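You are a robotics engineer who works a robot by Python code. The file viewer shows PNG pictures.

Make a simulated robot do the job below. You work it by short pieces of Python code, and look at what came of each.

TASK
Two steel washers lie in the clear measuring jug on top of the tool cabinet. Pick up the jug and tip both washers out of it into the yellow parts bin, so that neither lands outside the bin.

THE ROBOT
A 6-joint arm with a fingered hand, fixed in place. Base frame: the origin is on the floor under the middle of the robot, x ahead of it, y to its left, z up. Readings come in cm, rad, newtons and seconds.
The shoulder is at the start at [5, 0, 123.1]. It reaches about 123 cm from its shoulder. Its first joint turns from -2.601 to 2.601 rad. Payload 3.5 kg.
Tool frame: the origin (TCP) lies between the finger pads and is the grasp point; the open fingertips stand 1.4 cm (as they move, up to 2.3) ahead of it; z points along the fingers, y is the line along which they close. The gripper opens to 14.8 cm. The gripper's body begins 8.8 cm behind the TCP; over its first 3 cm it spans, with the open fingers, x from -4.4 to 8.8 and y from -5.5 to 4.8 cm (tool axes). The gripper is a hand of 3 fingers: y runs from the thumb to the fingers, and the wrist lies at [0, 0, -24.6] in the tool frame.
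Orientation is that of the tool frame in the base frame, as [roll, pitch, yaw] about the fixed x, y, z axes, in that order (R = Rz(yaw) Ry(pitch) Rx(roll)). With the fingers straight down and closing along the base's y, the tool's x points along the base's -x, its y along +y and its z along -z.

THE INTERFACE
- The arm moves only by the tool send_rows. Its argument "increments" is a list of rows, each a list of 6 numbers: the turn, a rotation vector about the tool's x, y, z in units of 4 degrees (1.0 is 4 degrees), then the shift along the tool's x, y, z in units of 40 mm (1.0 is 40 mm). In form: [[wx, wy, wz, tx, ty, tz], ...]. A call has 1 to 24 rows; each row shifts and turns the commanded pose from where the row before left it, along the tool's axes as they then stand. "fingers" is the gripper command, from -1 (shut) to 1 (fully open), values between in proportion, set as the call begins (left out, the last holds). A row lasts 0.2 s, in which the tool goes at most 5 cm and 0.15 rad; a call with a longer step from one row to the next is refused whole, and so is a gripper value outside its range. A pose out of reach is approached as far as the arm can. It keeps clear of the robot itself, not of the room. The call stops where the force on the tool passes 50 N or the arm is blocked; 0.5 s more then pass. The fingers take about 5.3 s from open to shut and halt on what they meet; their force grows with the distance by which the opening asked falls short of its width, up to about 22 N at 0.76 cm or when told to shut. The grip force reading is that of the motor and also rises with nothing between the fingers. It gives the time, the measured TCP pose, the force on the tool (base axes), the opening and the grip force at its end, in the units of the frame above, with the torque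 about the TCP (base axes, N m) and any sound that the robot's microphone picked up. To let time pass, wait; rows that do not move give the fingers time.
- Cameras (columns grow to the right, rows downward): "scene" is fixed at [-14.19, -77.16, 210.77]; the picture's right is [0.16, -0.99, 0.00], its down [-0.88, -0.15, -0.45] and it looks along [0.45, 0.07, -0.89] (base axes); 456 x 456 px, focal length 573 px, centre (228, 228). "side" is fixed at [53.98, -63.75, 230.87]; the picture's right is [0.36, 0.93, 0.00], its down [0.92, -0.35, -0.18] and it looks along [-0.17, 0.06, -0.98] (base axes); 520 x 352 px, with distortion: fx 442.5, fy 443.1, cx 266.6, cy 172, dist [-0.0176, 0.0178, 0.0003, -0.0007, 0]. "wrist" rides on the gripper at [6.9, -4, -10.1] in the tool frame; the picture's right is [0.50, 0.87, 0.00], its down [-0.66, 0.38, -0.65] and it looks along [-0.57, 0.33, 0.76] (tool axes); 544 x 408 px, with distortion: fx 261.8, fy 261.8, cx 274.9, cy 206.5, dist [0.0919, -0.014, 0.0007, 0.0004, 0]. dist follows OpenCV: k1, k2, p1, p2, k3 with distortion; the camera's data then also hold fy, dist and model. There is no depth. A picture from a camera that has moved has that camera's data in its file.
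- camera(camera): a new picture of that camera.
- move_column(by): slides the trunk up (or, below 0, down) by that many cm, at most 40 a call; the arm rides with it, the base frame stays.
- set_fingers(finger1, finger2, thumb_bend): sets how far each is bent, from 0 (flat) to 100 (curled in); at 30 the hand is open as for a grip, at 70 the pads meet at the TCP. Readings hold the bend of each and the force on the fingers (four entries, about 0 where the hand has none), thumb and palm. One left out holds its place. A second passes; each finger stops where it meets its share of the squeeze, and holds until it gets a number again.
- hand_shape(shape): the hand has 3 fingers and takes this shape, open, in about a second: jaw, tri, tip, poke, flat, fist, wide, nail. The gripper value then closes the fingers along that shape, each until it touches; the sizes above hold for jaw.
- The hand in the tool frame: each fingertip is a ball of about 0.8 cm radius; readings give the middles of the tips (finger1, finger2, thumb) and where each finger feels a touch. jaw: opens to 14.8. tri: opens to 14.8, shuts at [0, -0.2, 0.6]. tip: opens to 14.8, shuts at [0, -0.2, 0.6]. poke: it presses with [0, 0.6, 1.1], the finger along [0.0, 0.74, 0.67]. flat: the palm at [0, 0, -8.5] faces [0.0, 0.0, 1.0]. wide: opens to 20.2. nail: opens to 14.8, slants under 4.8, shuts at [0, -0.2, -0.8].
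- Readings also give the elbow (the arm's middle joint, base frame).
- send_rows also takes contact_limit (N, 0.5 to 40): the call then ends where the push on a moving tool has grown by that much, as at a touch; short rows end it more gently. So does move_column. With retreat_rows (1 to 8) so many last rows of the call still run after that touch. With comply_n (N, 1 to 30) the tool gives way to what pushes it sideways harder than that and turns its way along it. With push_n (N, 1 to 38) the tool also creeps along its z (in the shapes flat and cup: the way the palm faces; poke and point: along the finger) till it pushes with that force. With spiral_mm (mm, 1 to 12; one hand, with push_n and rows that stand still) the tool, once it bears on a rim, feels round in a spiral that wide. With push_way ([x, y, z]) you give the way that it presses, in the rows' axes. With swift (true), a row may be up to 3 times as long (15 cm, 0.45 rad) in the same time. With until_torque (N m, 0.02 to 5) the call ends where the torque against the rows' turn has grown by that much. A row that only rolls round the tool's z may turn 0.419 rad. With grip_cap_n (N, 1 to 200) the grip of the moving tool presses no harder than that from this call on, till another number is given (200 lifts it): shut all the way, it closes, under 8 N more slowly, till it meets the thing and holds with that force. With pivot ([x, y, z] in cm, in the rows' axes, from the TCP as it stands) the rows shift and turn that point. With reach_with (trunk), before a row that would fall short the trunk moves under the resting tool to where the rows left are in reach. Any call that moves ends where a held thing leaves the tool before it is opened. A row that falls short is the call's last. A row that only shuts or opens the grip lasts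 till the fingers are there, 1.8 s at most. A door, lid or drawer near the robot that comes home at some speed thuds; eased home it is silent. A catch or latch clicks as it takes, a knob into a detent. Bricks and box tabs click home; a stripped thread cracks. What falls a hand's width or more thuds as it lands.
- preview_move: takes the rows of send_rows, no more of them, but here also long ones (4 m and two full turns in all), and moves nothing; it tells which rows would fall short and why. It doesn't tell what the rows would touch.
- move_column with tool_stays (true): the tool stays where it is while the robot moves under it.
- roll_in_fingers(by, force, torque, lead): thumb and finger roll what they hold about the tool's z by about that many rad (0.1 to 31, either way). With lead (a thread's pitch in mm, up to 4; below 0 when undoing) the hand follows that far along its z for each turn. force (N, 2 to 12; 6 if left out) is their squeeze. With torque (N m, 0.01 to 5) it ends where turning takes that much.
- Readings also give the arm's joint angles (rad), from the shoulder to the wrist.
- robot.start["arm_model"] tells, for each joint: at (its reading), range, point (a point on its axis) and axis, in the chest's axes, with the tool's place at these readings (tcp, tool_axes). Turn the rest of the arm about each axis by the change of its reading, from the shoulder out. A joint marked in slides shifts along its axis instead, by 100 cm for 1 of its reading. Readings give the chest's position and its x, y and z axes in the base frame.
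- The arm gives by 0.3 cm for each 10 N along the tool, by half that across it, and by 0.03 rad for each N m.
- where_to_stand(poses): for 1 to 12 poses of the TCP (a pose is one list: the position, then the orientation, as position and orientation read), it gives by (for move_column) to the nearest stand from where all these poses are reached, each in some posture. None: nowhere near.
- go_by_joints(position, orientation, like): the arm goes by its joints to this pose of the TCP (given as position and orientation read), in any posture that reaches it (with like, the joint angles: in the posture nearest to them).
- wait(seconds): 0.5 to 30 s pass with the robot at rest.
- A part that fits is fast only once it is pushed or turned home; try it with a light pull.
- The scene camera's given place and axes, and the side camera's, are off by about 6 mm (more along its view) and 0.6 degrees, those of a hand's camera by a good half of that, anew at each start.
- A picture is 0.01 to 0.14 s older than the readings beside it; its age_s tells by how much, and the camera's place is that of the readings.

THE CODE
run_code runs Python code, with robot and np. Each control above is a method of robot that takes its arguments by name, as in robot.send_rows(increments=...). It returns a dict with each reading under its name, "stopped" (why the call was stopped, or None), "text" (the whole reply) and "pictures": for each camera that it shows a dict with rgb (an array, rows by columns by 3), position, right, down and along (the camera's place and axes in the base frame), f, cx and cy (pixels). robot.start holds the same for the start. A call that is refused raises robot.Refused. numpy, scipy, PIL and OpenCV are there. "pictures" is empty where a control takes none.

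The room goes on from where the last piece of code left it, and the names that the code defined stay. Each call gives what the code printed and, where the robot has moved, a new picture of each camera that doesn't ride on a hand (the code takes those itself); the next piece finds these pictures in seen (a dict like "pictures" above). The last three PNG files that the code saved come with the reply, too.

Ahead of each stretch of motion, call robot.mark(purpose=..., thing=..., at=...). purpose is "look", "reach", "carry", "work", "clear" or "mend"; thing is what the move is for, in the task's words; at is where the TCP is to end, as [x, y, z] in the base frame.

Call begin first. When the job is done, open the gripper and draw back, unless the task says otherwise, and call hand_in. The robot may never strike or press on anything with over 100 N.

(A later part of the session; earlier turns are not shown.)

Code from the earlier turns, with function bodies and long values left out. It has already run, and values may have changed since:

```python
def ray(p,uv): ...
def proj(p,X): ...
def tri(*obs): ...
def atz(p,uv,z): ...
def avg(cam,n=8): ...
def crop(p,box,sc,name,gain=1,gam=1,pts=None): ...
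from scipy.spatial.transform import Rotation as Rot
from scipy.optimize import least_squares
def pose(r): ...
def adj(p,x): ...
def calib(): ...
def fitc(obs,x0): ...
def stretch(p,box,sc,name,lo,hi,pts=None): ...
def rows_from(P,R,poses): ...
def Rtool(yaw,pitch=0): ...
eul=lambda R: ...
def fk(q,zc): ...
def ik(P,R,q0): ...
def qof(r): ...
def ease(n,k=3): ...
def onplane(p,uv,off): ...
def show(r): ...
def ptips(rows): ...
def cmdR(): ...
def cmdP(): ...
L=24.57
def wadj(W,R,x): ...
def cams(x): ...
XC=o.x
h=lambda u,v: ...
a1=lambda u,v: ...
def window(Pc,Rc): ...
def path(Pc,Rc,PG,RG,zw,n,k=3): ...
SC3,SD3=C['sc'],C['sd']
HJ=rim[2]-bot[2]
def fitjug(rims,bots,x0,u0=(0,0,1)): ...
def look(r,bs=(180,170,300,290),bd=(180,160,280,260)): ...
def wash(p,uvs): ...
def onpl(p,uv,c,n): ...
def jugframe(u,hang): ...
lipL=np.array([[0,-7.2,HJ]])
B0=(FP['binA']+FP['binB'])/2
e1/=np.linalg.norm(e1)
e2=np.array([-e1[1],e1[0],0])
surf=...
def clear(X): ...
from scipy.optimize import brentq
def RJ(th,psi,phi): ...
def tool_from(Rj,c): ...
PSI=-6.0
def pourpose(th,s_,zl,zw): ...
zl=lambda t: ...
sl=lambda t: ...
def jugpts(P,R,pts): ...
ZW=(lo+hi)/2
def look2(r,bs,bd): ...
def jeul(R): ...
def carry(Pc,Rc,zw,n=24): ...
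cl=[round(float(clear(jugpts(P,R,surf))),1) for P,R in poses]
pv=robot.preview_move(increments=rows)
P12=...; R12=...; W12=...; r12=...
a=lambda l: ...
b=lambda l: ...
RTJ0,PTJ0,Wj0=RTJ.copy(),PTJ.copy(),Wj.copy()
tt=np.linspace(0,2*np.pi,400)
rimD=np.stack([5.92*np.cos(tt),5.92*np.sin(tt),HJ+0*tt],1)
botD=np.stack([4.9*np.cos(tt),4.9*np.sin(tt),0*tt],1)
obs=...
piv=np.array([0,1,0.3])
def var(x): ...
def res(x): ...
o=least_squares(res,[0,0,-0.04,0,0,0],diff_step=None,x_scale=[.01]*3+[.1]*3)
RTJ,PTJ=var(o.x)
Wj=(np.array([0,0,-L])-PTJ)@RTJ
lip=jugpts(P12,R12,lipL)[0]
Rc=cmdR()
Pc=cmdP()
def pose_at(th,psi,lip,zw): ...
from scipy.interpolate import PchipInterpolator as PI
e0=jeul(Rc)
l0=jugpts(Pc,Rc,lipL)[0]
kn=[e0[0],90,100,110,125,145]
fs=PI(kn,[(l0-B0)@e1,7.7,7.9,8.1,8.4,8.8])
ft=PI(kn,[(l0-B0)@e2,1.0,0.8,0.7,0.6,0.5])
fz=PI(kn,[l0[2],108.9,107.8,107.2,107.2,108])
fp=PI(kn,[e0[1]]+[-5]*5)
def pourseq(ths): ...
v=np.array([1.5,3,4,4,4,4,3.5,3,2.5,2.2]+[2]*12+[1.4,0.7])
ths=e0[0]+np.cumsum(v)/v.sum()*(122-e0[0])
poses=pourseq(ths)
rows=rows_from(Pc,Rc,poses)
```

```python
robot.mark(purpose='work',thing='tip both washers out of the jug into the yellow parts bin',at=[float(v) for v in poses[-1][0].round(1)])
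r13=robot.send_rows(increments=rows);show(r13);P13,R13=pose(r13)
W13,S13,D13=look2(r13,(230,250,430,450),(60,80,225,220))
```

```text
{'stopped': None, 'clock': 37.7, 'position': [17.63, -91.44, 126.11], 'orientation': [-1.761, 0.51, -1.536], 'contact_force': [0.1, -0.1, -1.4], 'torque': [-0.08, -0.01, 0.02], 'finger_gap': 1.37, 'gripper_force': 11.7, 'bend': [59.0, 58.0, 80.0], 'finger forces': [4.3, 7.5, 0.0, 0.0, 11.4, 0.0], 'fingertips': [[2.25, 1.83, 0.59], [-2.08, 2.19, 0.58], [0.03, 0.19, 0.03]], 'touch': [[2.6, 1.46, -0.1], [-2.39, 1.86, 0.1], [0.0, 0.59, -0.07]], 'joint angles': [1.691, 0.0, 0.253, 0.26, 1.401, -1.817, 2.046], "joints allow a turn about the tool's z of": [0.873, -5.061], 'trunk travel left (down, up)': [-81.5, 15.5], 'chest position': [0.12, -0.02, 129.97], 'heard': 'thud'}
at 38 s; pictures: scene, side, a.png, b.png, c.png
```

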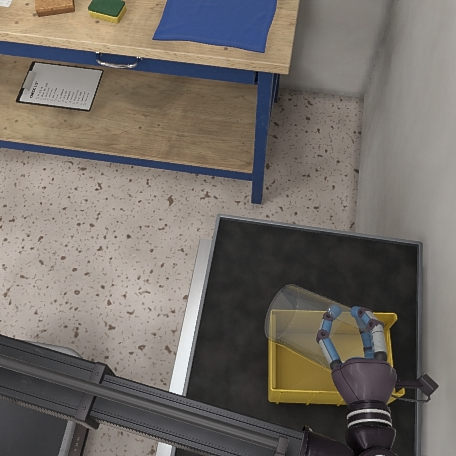

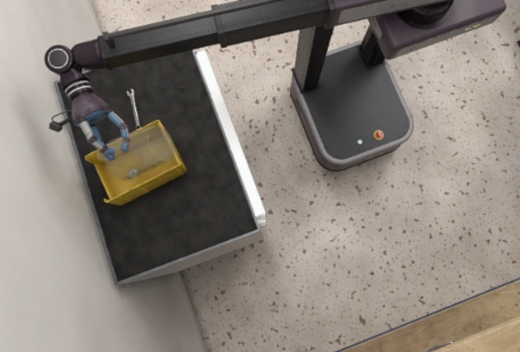

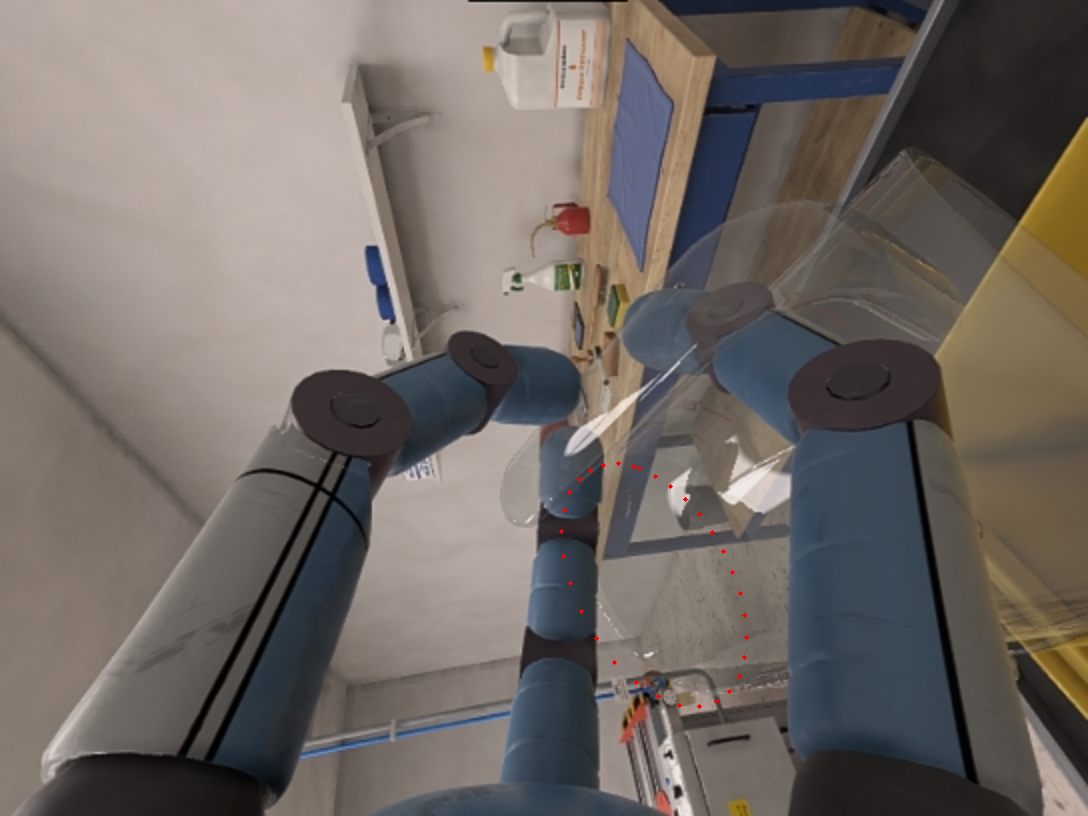

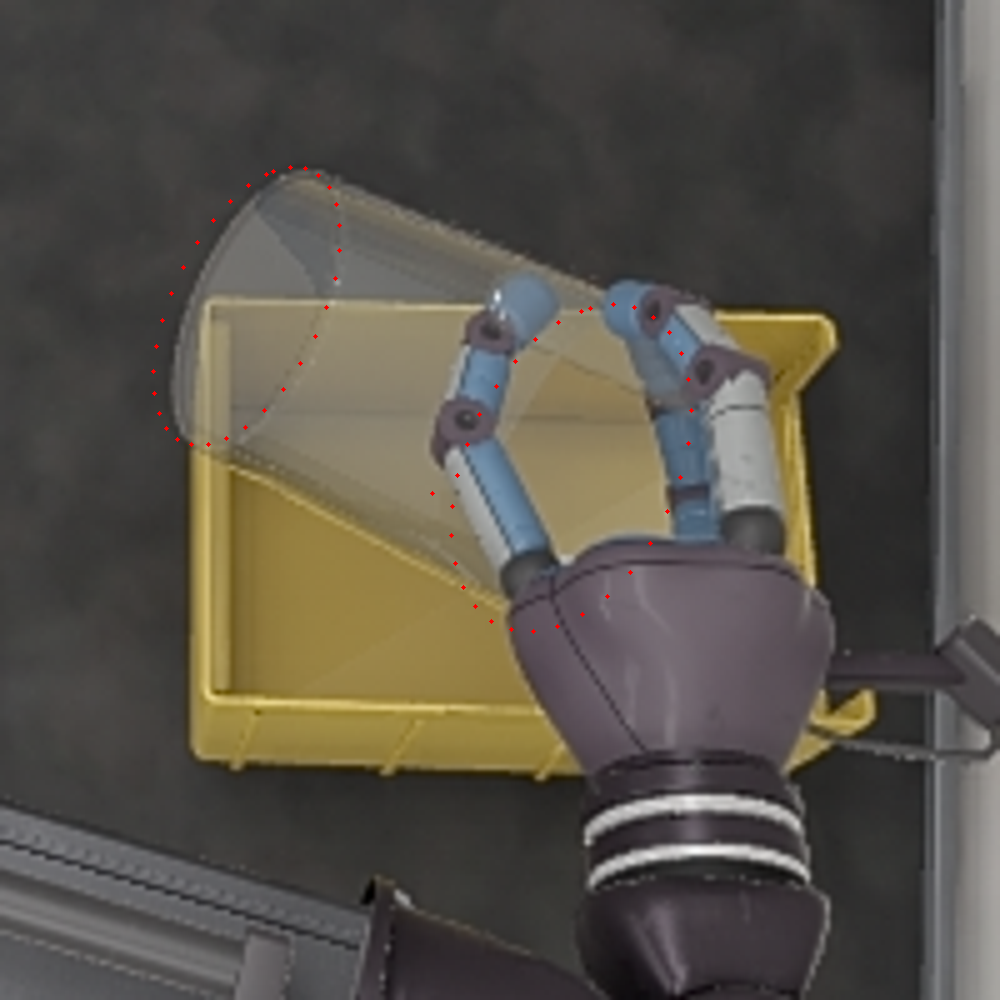

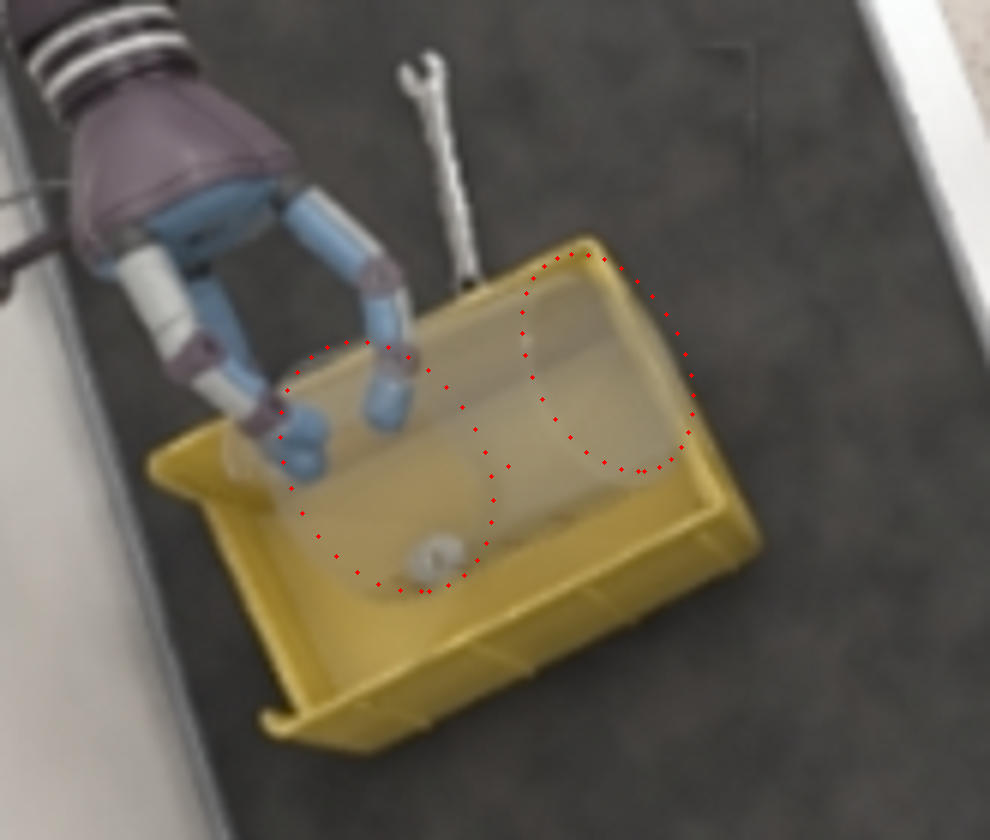

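```python
Dn=avg('side',12);Sn=avg('scene',8);Wn=avg('wrist',4)
crop(Dn,(110,145,165,195),18,'a.png',gain=1.5)
q_=dict(Dn);q_['rgb']=np.repeat(Dn['rgb'][:,:,2:3],3,2);stretch(q_,(118,160,148,188),32,'b.png',30,150)
crop(Sn,(260,280,400,410),7,'c.png',gain=1.3)
```

```text
at 38 s; pictures: a.png, b.png, c.png
```

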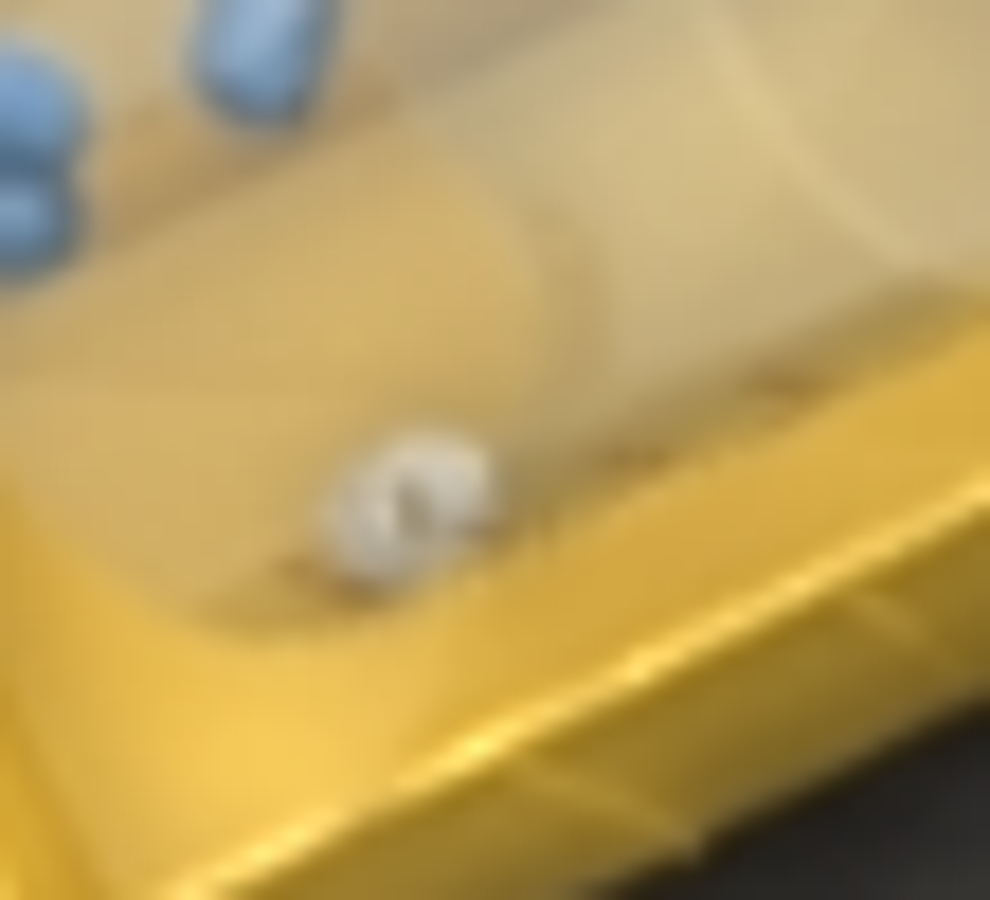

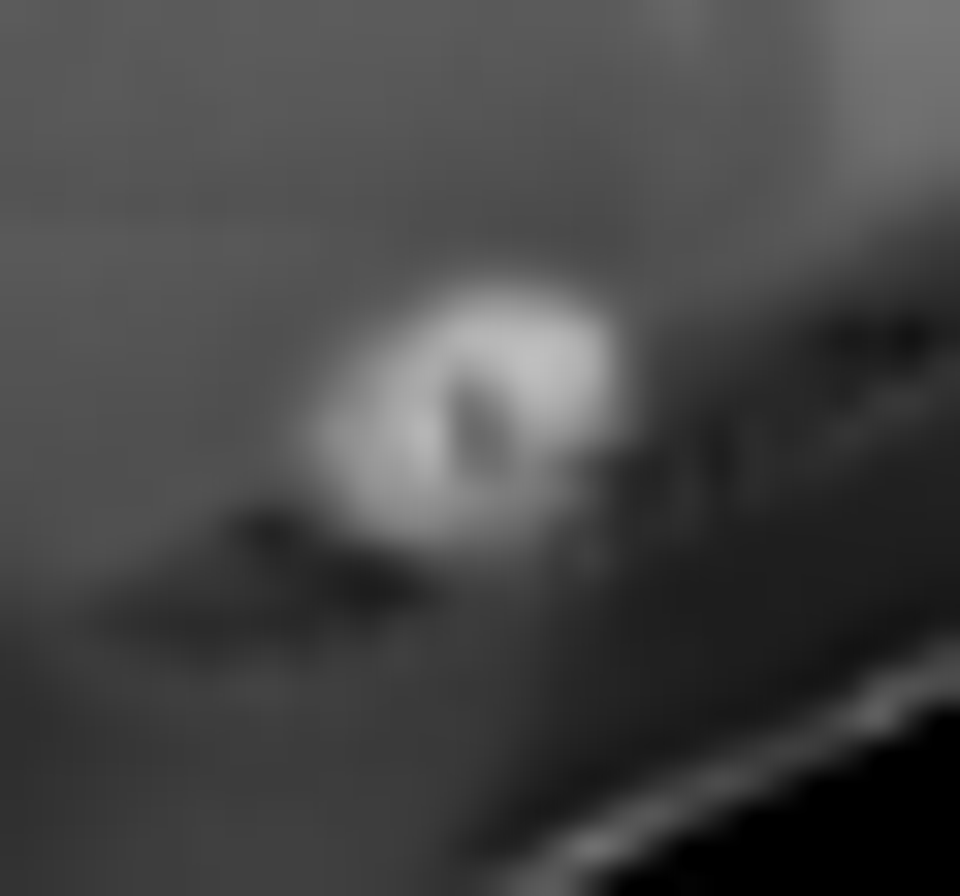

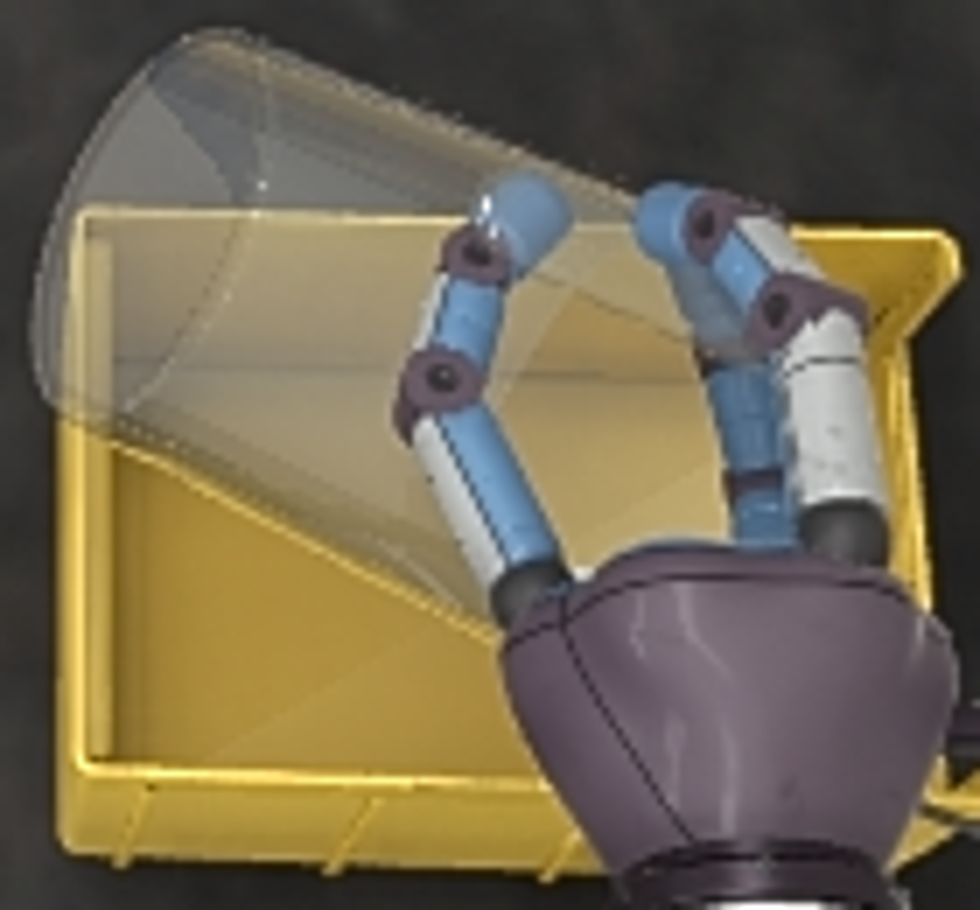

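```python
RTJ1,PTJ1=RTJ.copy(),PTJ.copy()
Rc=cmdR();Pc=cmdP()
keys=[(Pc,Rc)]+pourseq([108,90,70])
RTJ,PTJ,Wj=RTJ0,PTJ0,Wj0
vec=lambda P,R:np.r_[jeul(R),(P-L*R[:,2])[:2]]
K=[vec(*k) for k in keys]
Rj=RJ(0.5,3.5,0);End=np.r_[0.5,3.5,0,(np.array([40.0,-74.6,0])+Rj@Wj)[:2]]
for t in(0.75,0.4):
    k=End+(K[3]-End)*np.array([t**1.7,t,t,t,t**2.5]);k[2]-=2.5*np.sin(np.pi*t**2);K.append(k)
K.append(End);K=np.array(K);print(K.round(1))
d=np.r_[0,np.cumsum(np.linalg.norm(np.diff(K,axis=0)*[.3,.3,.3,1,1],axis=1))];f=PI(d/d[-1],K)
poses=[]
for t in ease(24,4):
    k=f(min(t,1));R=RJ(*k[:3])@RTJ.T;poses.append((np.r_[k[3:],ZW]+L*R[:,2],R))
rows=rows_from(Pc,Rc,poses);A=np.array(rows);print(np.round(A,2)[[0,1,2,5,10,18,22,23]],np.radians(4*np.linalg.norm(A[:,:3],axis=1)).max())
cl=[round(float(min(clear(jugpts(P,R,surf)),clear(P+R@PTJ1+surf@(R@RTJ1).T))),1) for P,R in poses];print(cl)
pv=robot.preview_move(increments=rows);print(pv['text'])
if min(cl)>=1.7 and 'would fall short' not in pv and np.radians(4*np.linalg.norm(A[:,:3],axis=1)).max()<0.149:
    robot.mark(purpose='carry',thing='clear measuring jug',at=[float(v) for v in poses[-1][0][:2].round(1)]+[103.5])
    r14=robot.send_rows(increments=rows);show(r14);P14,R14=pose(r14)
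    W14,S14,D14=look2(r14,(170,100,410,420),(75,100,280,270))
```

```text
[[123.8  -4.3   5.1  -6.4 -94.5]
 [109.7  -5.    1.5  -7.3 -88.6]
 [ 91.8  -5.9  -2.1  -7.7 -80.8]
 [ 71.8  -6.1  -3.4  -7.1 -73. ]
 [ 44.2  -3.7  -5.   -1.5 -67. ]
 [ 15.5  -0.3  -2.6   6.4 -62.6]
 [  0.5   3.5   0.   15.5 -61.4]]
[[ 0.04  0.03 -0.36 -0.12  0.05 -0.01]
 [ 0.09  0.06 -0.71 -0.23  0.1  -0.02]
 [ 0.12  0.11 -1.06 -0.35  0.14 -0.02]
 [ 0.12  0.26 -1.36 -0.48  0.04  0.  ]
 [-0.12  0.28 -1.55 -0.33 -0.12  0.07]
 [-0.03  0.01 -1.45 -0.   -0.24  0.49]
 [ 0.09 -0.02 -0.47  0.04 -0.1   0.35]
 [ 0.05 -0.01 -0.22  0.02 -0.04  0.18]] 0.12394011331739807
[2.7, 2.8, 2.9, 3.0, 2.6, 2.4, 2.3, 2.2, 2.2, 2.3, 2.6, 2.8, 3.0, 3.0, 3.3, 4.2, 5.5, 7.1, 8.9, 10.9, 13.2, 15.0, 16.3, 17.0]
every row is in reach
fingertips at the last pose, as now bent (base frame): [[40.4, -65.7, 129.3], [39.8, -66.5, 125.0], [39.7, -64.3, 127.0]]
{'stopped': None, 'clock': 43.5, 'position': [39.71, -64.04, 126.93], 'orientation': [2.478, -1.407, 0.56], 'contact_force': [-0.3, 0.3, -1.8], 'torque': [0.18, -0.02, -0.04], 'finger_gap': 1.45, 'gripper_force': 12.8, 'bend': [59.0, 59.0, 78.0], 'finger forces': [7.8, 5.0, 0.0, 0.0, 13.0, 0.0], 'fingertips': [[2.26, 2.03, 0.61], [-2.25, 1.93, 0.59], [0.02, 0.07, -0.02]], 'touch': [[2.64, 1.64, -0.05], [-2.17, 1.31, 0.5], [-0.01, 0.64, -0.01]], 'joint angles': [1.401, 0.0, 0.087, 0.094, 1.436, -1.293, -0.065], "joints allow a turn about the tool's z of": [2.967, -2.793], 'trunk travel left (down, up)': [-81.5, 15.5], 'chest position': [0.13, 0.0, 130.0]}
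at 44 s; pictures: scene, side, a.png, b.png, c.png
```

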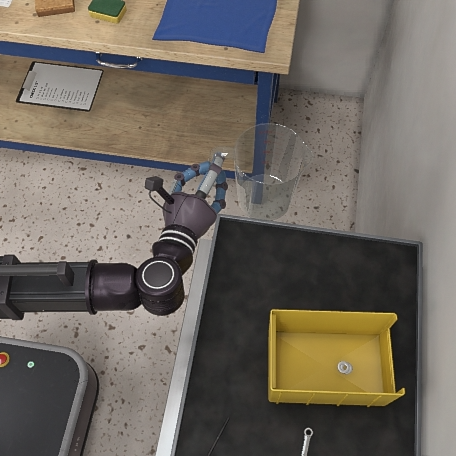

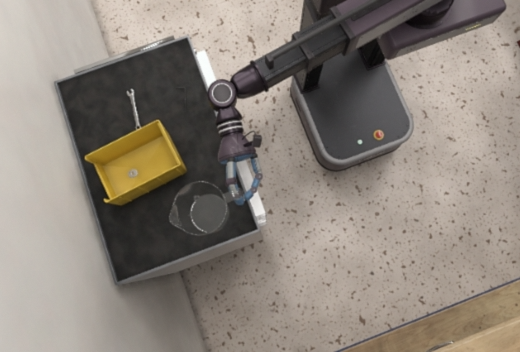

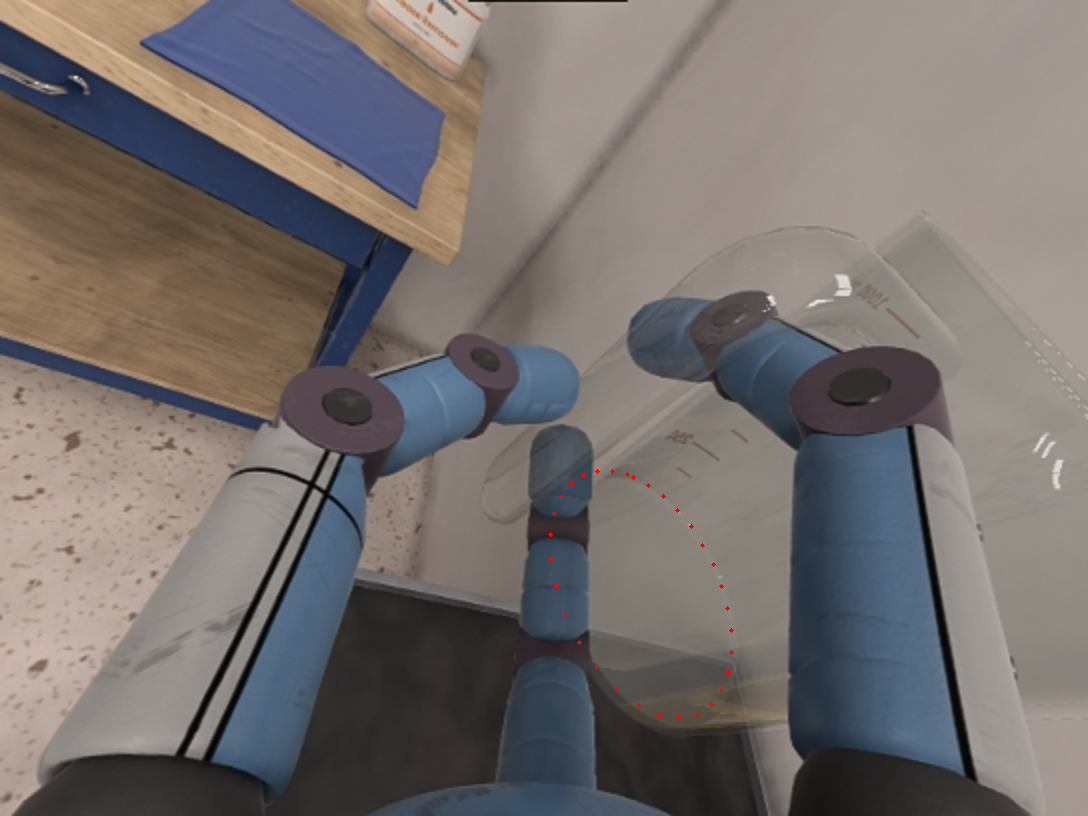

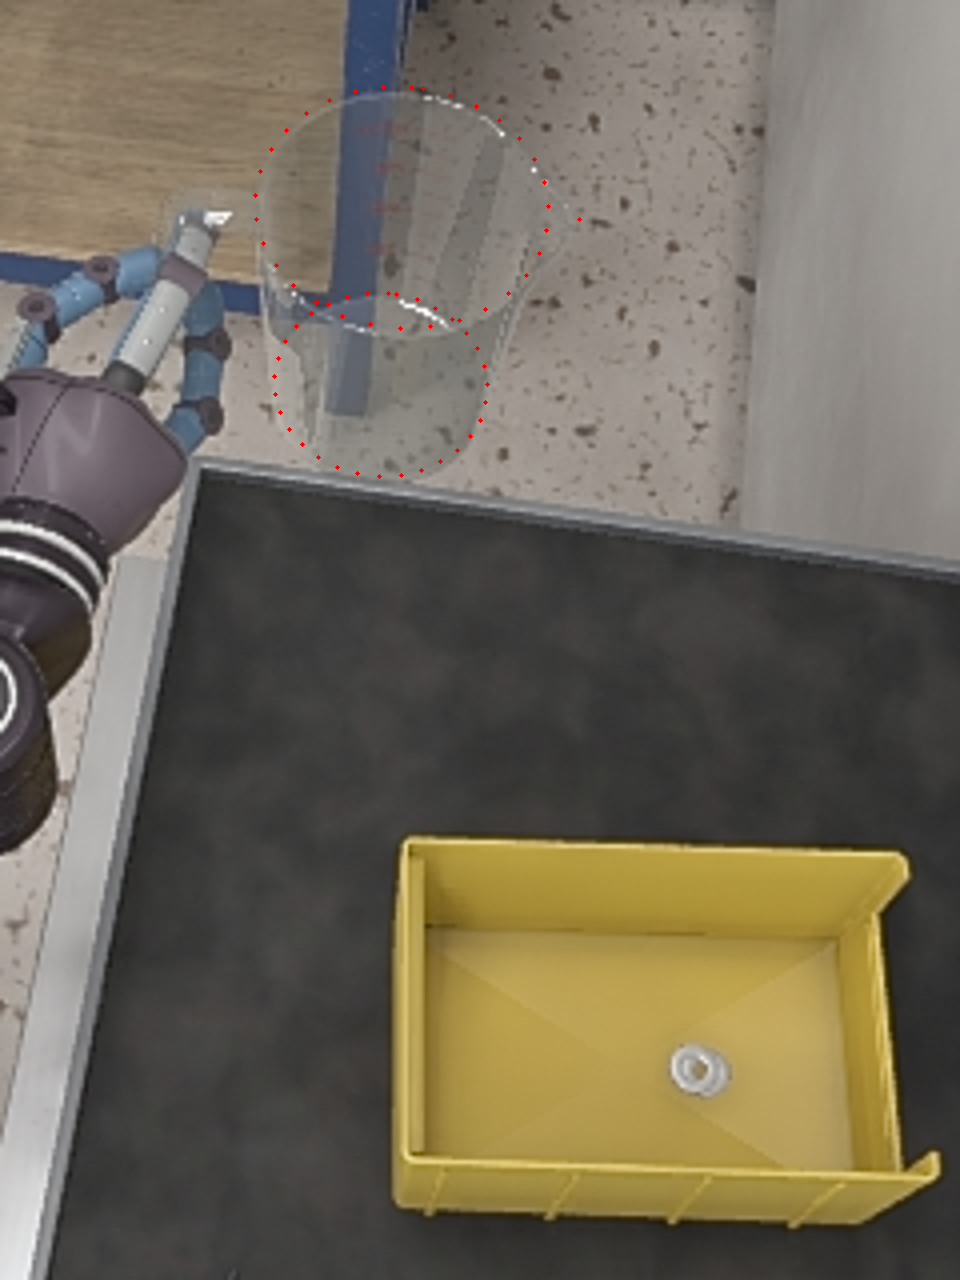

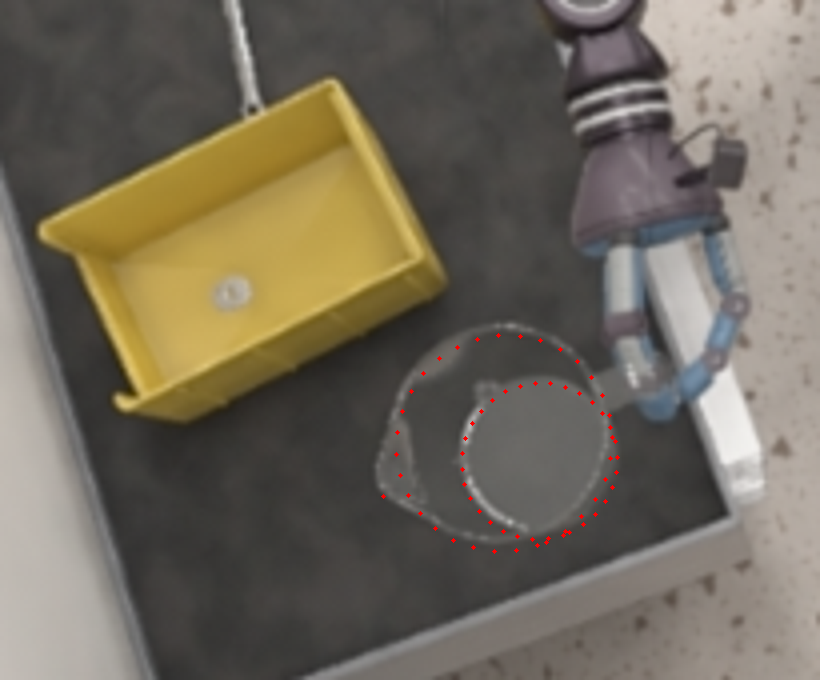

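```python
a=lambda l:[(170+u/4,100+v/4) for u,v in l];b=lambda l:[(75+u/4,100+v/4) for u,v in l]
cb,u=fitjug([(SC3,a([(360,96),(430,97),(458,105),(502,133),(360,331),(300,302),(420,336),(257,210)])),(SD3,b([(510,325),(578,352),(608,420),(486,540),(440,527),(430,357)]))],
 [(SC3,a([(405,302),(445,323),(380,481),(486,390),(275,390)])),(SD3,b([(540,378),(470,420),(466,470),(515,527),(617,460)]))],[40,-75,119])
print(jugpts(P14,R14,np.zeros((1,3))))
drop=float((cb[2]+jugpts(P14,R14,np.zeros((1,3)))[0,2])/2-96.27);print(drop)
crop(S14,(325,350,365,385),24,'z.png')
if 22.3<drop<23.7:
    robot.mark(purpose='carry',thing='clear measuring jug',at=[39.7,-64.0,round(float(P14[2]-drop),1)])
    r15=robot.move_column(by=-(drop-1.5));show(r15)
    r15=robot.move_column(by=-1.7,contact_limit=5);show(r15);P15,R15=pose(r15)
    W15,S15,D15=look(r15)
```

```text
bottom [ 39.57 -74.44 119.78] axis [-0.002 -0.013  1.   ] tilt 0.8 rms 0.1 lowest 119.71
[[ 39.95958758 -74.5527274  119.61850899]]
23.427857756797366
{'stopped': None, 'clock': 46.5, 'position': [39.67, -64.05, 105.0], 'orientation': [2.465, -1.41, 0.57], 'contact_force': [-0.7, 0.6, -2.3], 'torque': [0.17, 0.0, 0.0], 'finger_gap': 1.4, 'gripper_force': 14.8, 'bend': [59.0, 59.0, 78.0], 'finger forces': [8.6, 6.1, 0.0, 0.0, 14.6, 0.0], 'fingertips': [[2.26, 2.03, 0.61], [-2.25, 1.93, 0.59], [0.03, 0.15, 0.03]], 'touch': [[2.7, 1.74, 0.01], [-2.16, 1.47, 0.46], [0.05, 0.77, 0.02]], 'joint angles': [1.401, 0.0, 0.087, 0.094, 1.442, -1.293, -0.065], 'trunk travel left (down, up)': [-59.6, 37.4], 'chest position': [-0.06, 0.05, 108.07]}
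{'stopped': None, 'clock': 48.3, 'position': [39.74, -63.96, 103.41], 'orientation': [2.467, -1.406, 0.571], 'contact_force': [0.7, 1.6, -0.1], 'torque': [0.1, 0.02, -0.01], 'finger_gap': 1.4, 'gripper_force': 14.7, 'bend': [59.0, 59.0, 78.0], 'finger forces': [7.6, 6.3, 0.1, 0.0, 14.7, 0.0], 'fingertips': [[2.26, 2.03, 0.61], [-2.25, 1.93, 0.59], [0.03, 0.15, 0.03]], 'touch': [[2.7, 1.66, -0.08], [-2.26, 1.4, 0.48], [0.0, 0.73, 0.04]], 'joint angles': [1.401, 0.0, 0.087, 0.094, 1.438, -1.293, -0.066], 'trunk travel left (down, up)': [-57.9, 39.1], 'chest position': [-0.07, -0.01, 106.52]}
at 48 s; pictures: scene, side, a.png, b.png, c.png
```

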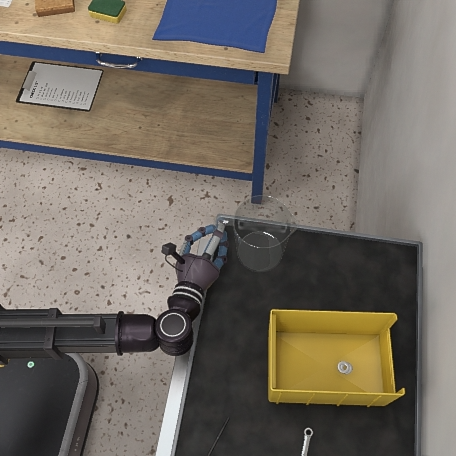

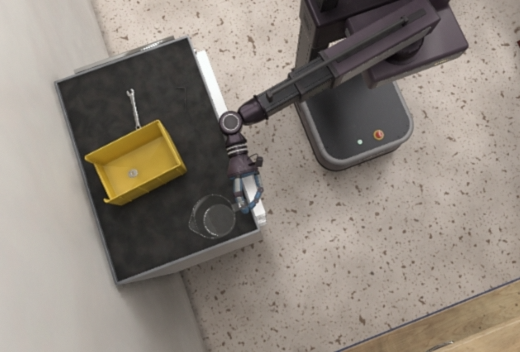

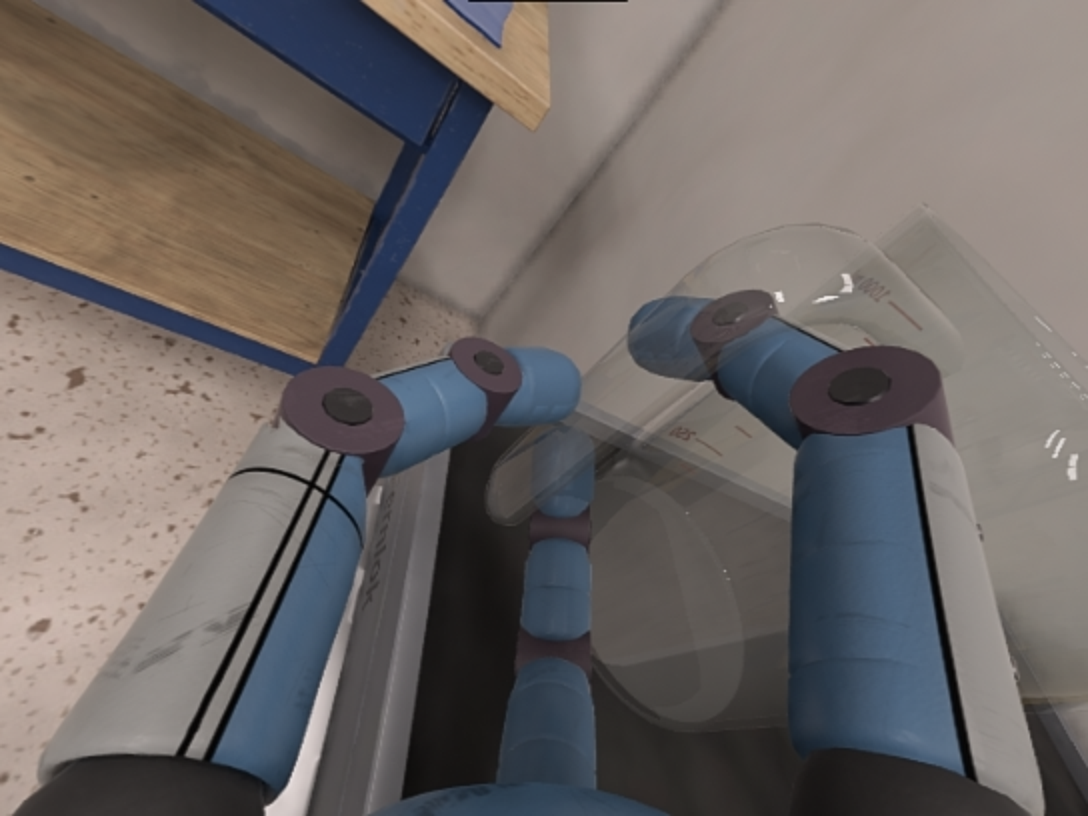

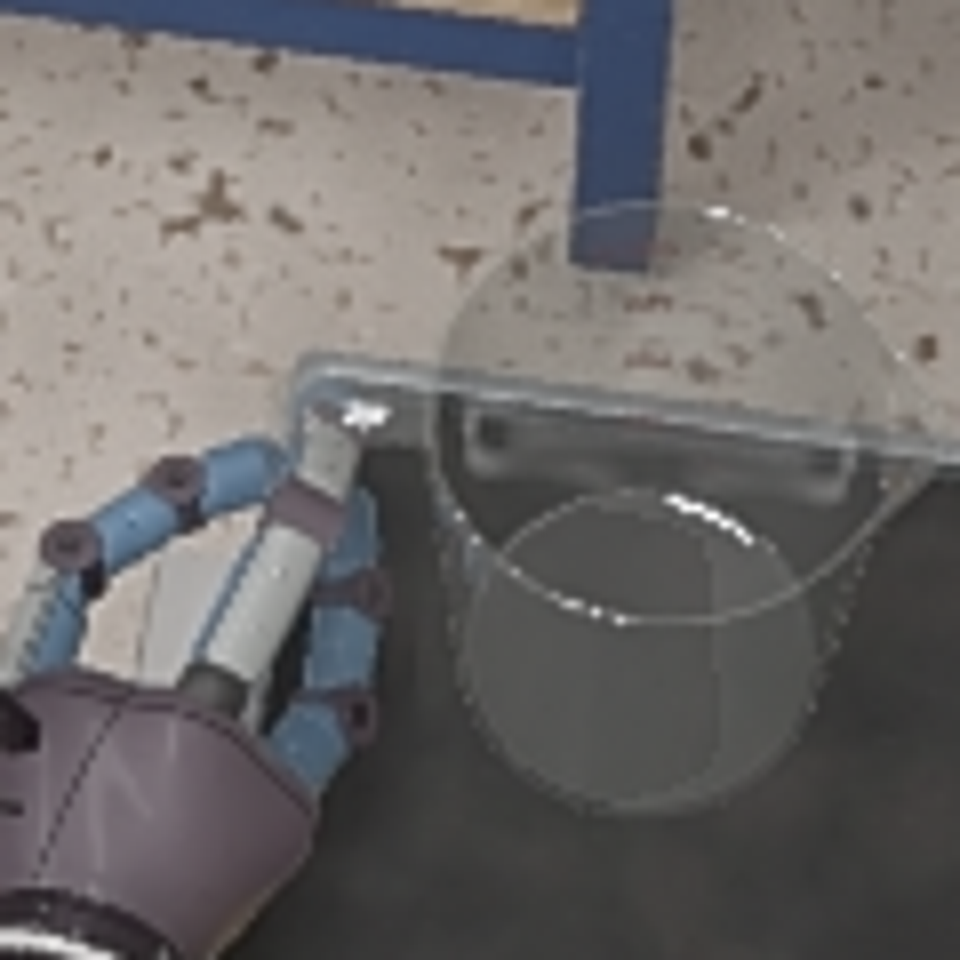

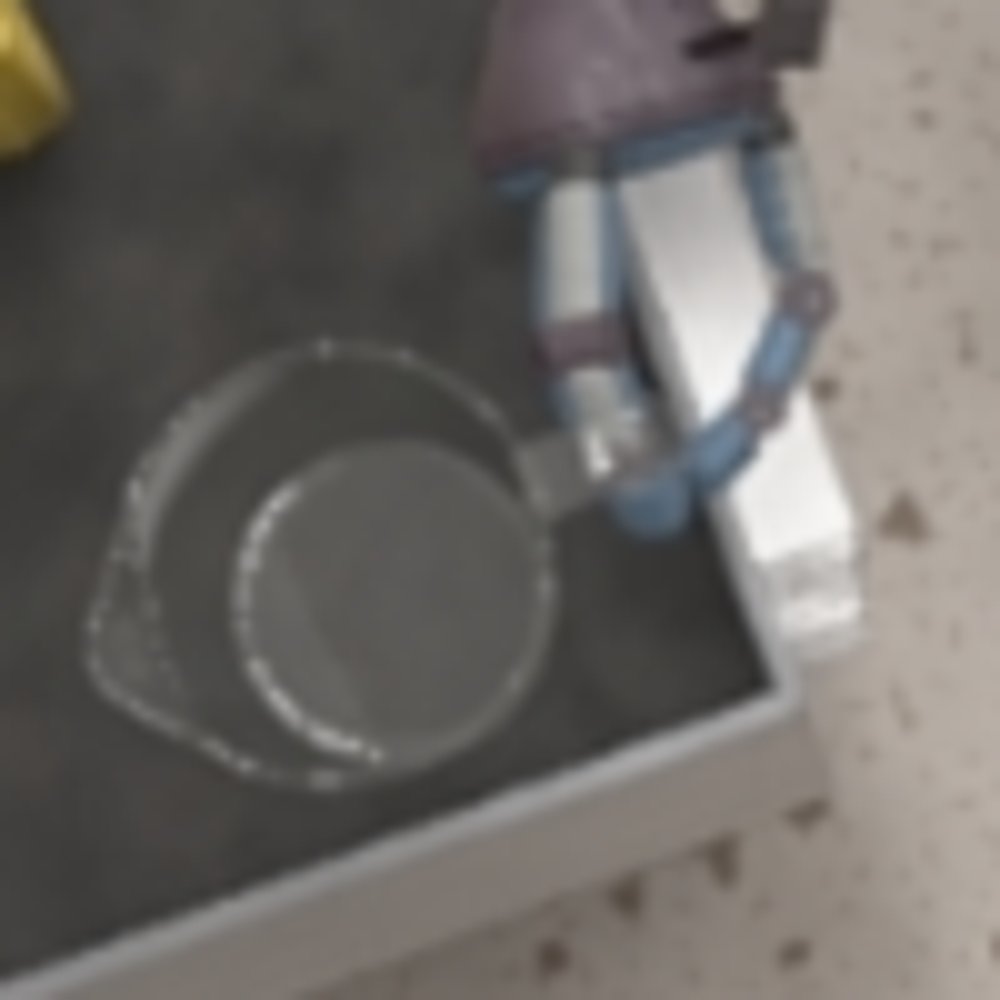

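```python
robot.mark(purpose='clear',thing='clear measuring jug',at=[27.0,-60.0,108.0])
r16=robot.send_rows(increments=[[0.]*6]*2,fingers=-0.3);show(r16);P16,R16=pose(r16)
W16,S16,D16=look(r16)
```

```text
{'stopped': None, 'clock': 51.3, 'position': [39.73, -63.98, 103.41], 'orientation': [2.466, -1.408, 0.571], 'contact_force': [-1.1, -0.1, 0.4], 'mean force': [-0.1, -0.04, -0.02], 'torque': [0.01, 0.0, 0.02], 'finger_gap': 5.33, 'gripper_force': 0.1, 'bend': [56.0, 56.0, 56.0], 'finger forces': [0.2, 0.1, 0.0, 0.0, 0.0, 0.0], 'fingertips': [[3.02, 1.79, 0.58], [-2.99, 1.62, 0.65], [-0.02, -3.4, 0.65]], 'joint angles': [1.401, 0.0, 0.087, 0.094, 1.438, -1.293, -0.066], "joints allow a turn about the tool's z of": [2.967, -2.793], 'trunk travel left (down, up)': [-57.9, 39.1], 'chest position': [-0.07, -0.02, 106.52]}
at 51 s; pictures: scene, side, a.png, b.png, c.png
```

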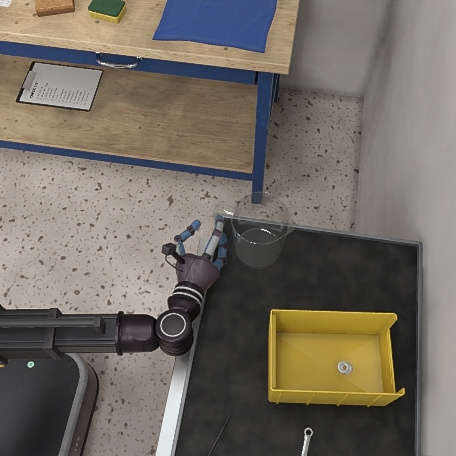

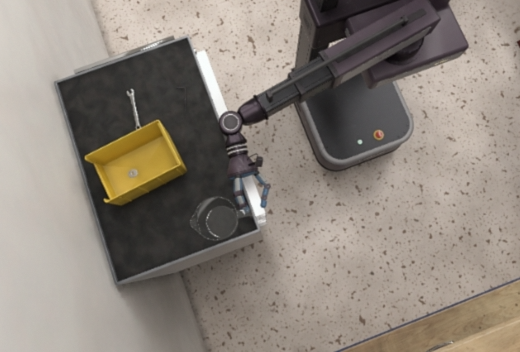

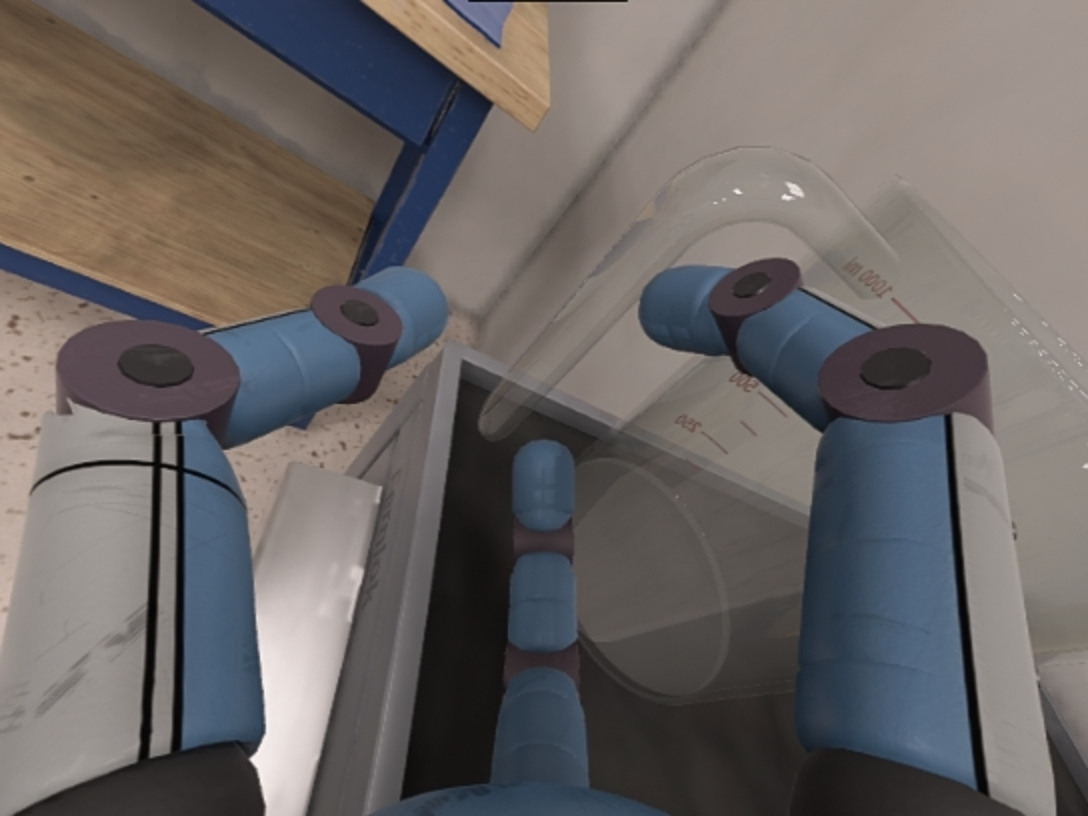

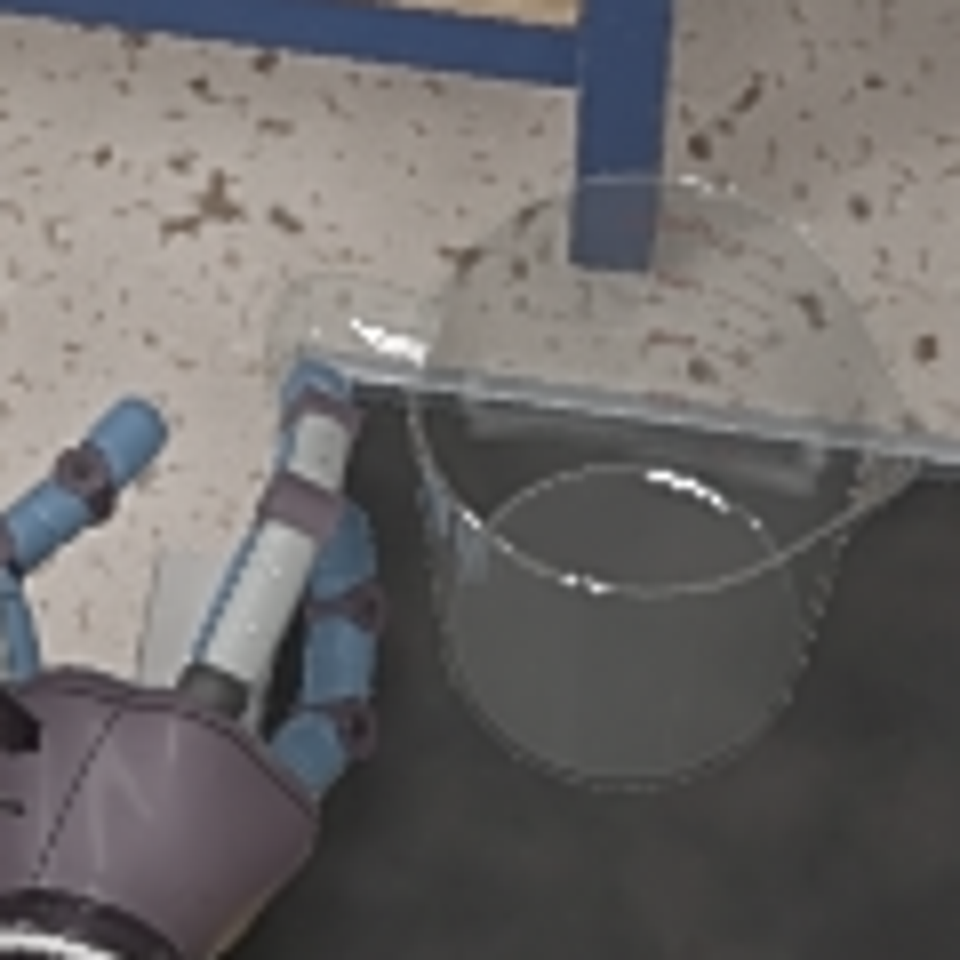

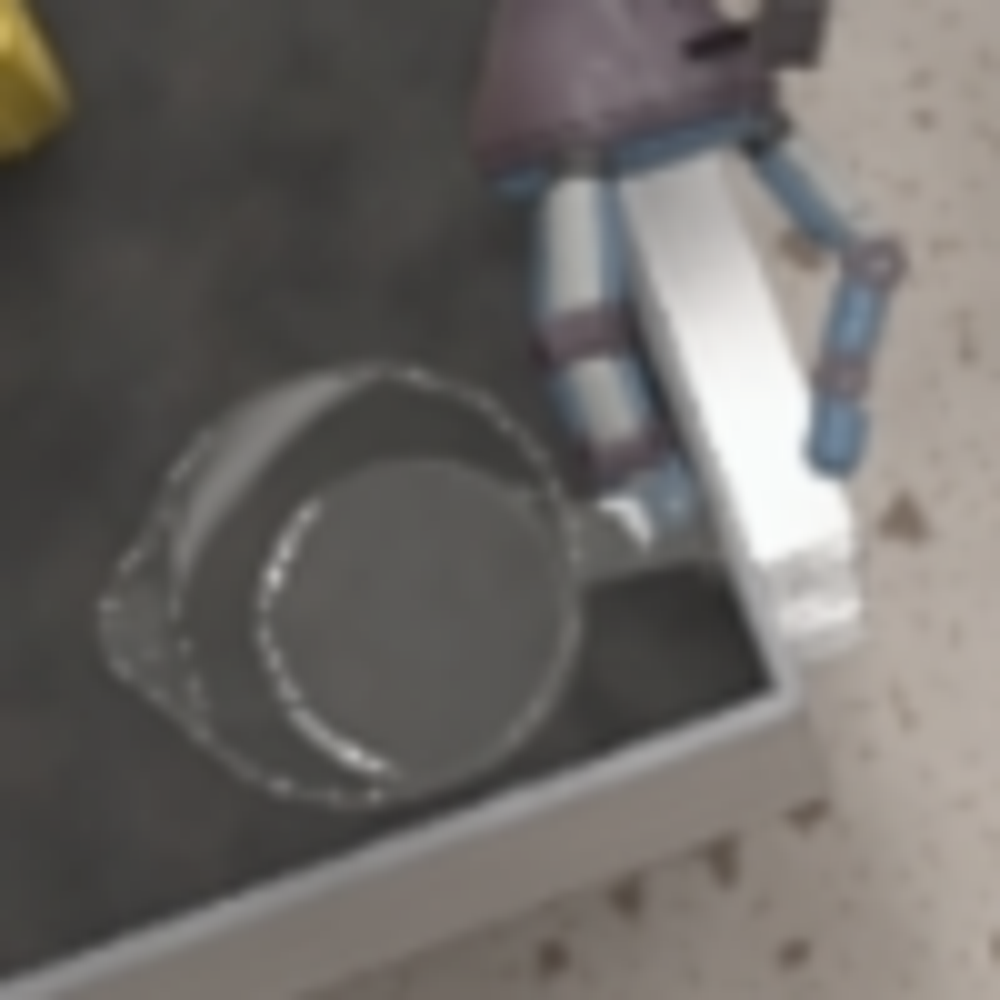

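```python
Rc=cmdR();Pc=cmdP();z,lo,hi=window(Pc,Rc);zw=(lo+hi)/2;print(Pc,z,lo,hi)
Ra=Rtool(-7,-4);Pa=Pc+np.array([-9,0.8,0]);w=Rot.from_matrix(Ra@Rc.T).as_rotvec();poses=[]
for t in ease(9,3):
    R=Rot.from_rotvec(w*t**2.3).as_matrix()@Rc;P=Pc+(Pa-Pc)*t;P[2]=zw+L*R[2,2];poses.append((P,R))
print(np.array([p for p,_ in poses]).round(1))
poses2=path(*poses[-1],np.array([28.0,-50.0,0]),Ra,zw,9)
rows=rows_from(Pc,Rc,poses);rows2=rows_from(*poses[-1],poses2)
pv=robot.preview_move(increments=rows+rows2);print(pv['text'])
if 'would fall short' not in pv:
    robot.mark(purpose='clear',thing='clear measuring jug',at=[float(v) for v in poses2[-1][0].round(1)])
    r17=robot.send_rows(increments=rows);show(r17)
    if r17['stopped'] is None and np.linalg.norm(np.array(r17['position'])-poses[-1][0])<0.6:
        r17=robot.send_rows(increments=rows2,fingers=1);show(r17)
    S17,D17=avg('scene',12),avg('side',12)
    crop(S17,(328,352,362,384),28,'a.png');crop(S17,(180,170,300,290),8,'b.png',gam=0.8);crop(D17,(180,160,280,260),10,'c.png',gam=0.8)
```

```text
[ 39.7   -64.025 103.375] 106.46016992732739 105.91016992732739 106.71016992732739
[[ 39.3 -64.  103.2]
 [ 38.4 -63.9 103.3]
 [ 37.1 -63.8 103.5]
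 [ 35.8 -63.7 103.9]
 [ 34.6 -63.6 104.5]
 [ 33.3 -63.5 105.4]
 [ 32.  -63.3 106.6]
 [ 31.1 -63.3 107.5]
 [ 30.7 -63.2 108. ]]
every row is in reach
fingertips at the last pose, as now bent (base frame): [[28.2, -51.7, 111.1], [28.6, -51.8, 105.1], [29.0, -46.7, 108.1]]
{'stopped': None, 'clock': 53.7, 'position': [30.58, -63.19, 108.02], 'orientation': [-0.02, -1.504, 3.038], 'contact_force': [-0.5, 0.2, -0.7], 'torque': [0.0, -0.04, 0.02], 'finger_gap': 5.32, 'gripper_force': 0.1, 'bend': [56.0, 56.0, 56.0], 'finger forces': [0.0, 0.0, 0.0, 0.0, 0.1, 0.1], 'fingertips': [[3.02, 1.79, 0.58], [-2.99, 1.62, 0.65], [-0.02, -3.4, 0.65]], 'joint angles': [1.55, 0.0, 0.077, 0.084, 1.639, -1.426, -0.009], "joints allow a turn about the tool's z of": [2.967, -2.967], 'trunk travel left (down, up)': [-57.9, 39.1], 'chest position': [-0.07, -0.02, 106.52]}
{'stopped': None, 'clock': 56.1, 'position': [28.06, -50.03, 108.0], 'orientation': [-0.012, -1.505, 3.029], 'contact_force': [0.8, 0.4, 0.4], 'torque': [0.04, -0.03, -0.02], 'finger_gap': 14.81, 'gripper_force': 0.0, 'bend': [30.0, 30.0, 30.0], 'finger forces': [0.0, 0.0, 0.0, 0.1, 0.1, 0.0], 'fingertips': [[7.07, 4.02, 0.64], [-7.05, 4.09, 0.61], [-0.02, -8.2, 0.6]], 'joint angles': [1.599, 0.0, 0.012, 0.017, 1.639, -1.475, -0.005], "joints allow a turn about the tool's z of": [2.967, -2.967], 'trunk travel left (down, up)': [-57.9, 39.1], 'chest position': [-0.07, -0.01, 106.52]}
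at 56 s; pictures: scene, side, a.png, b.png, c.png
```

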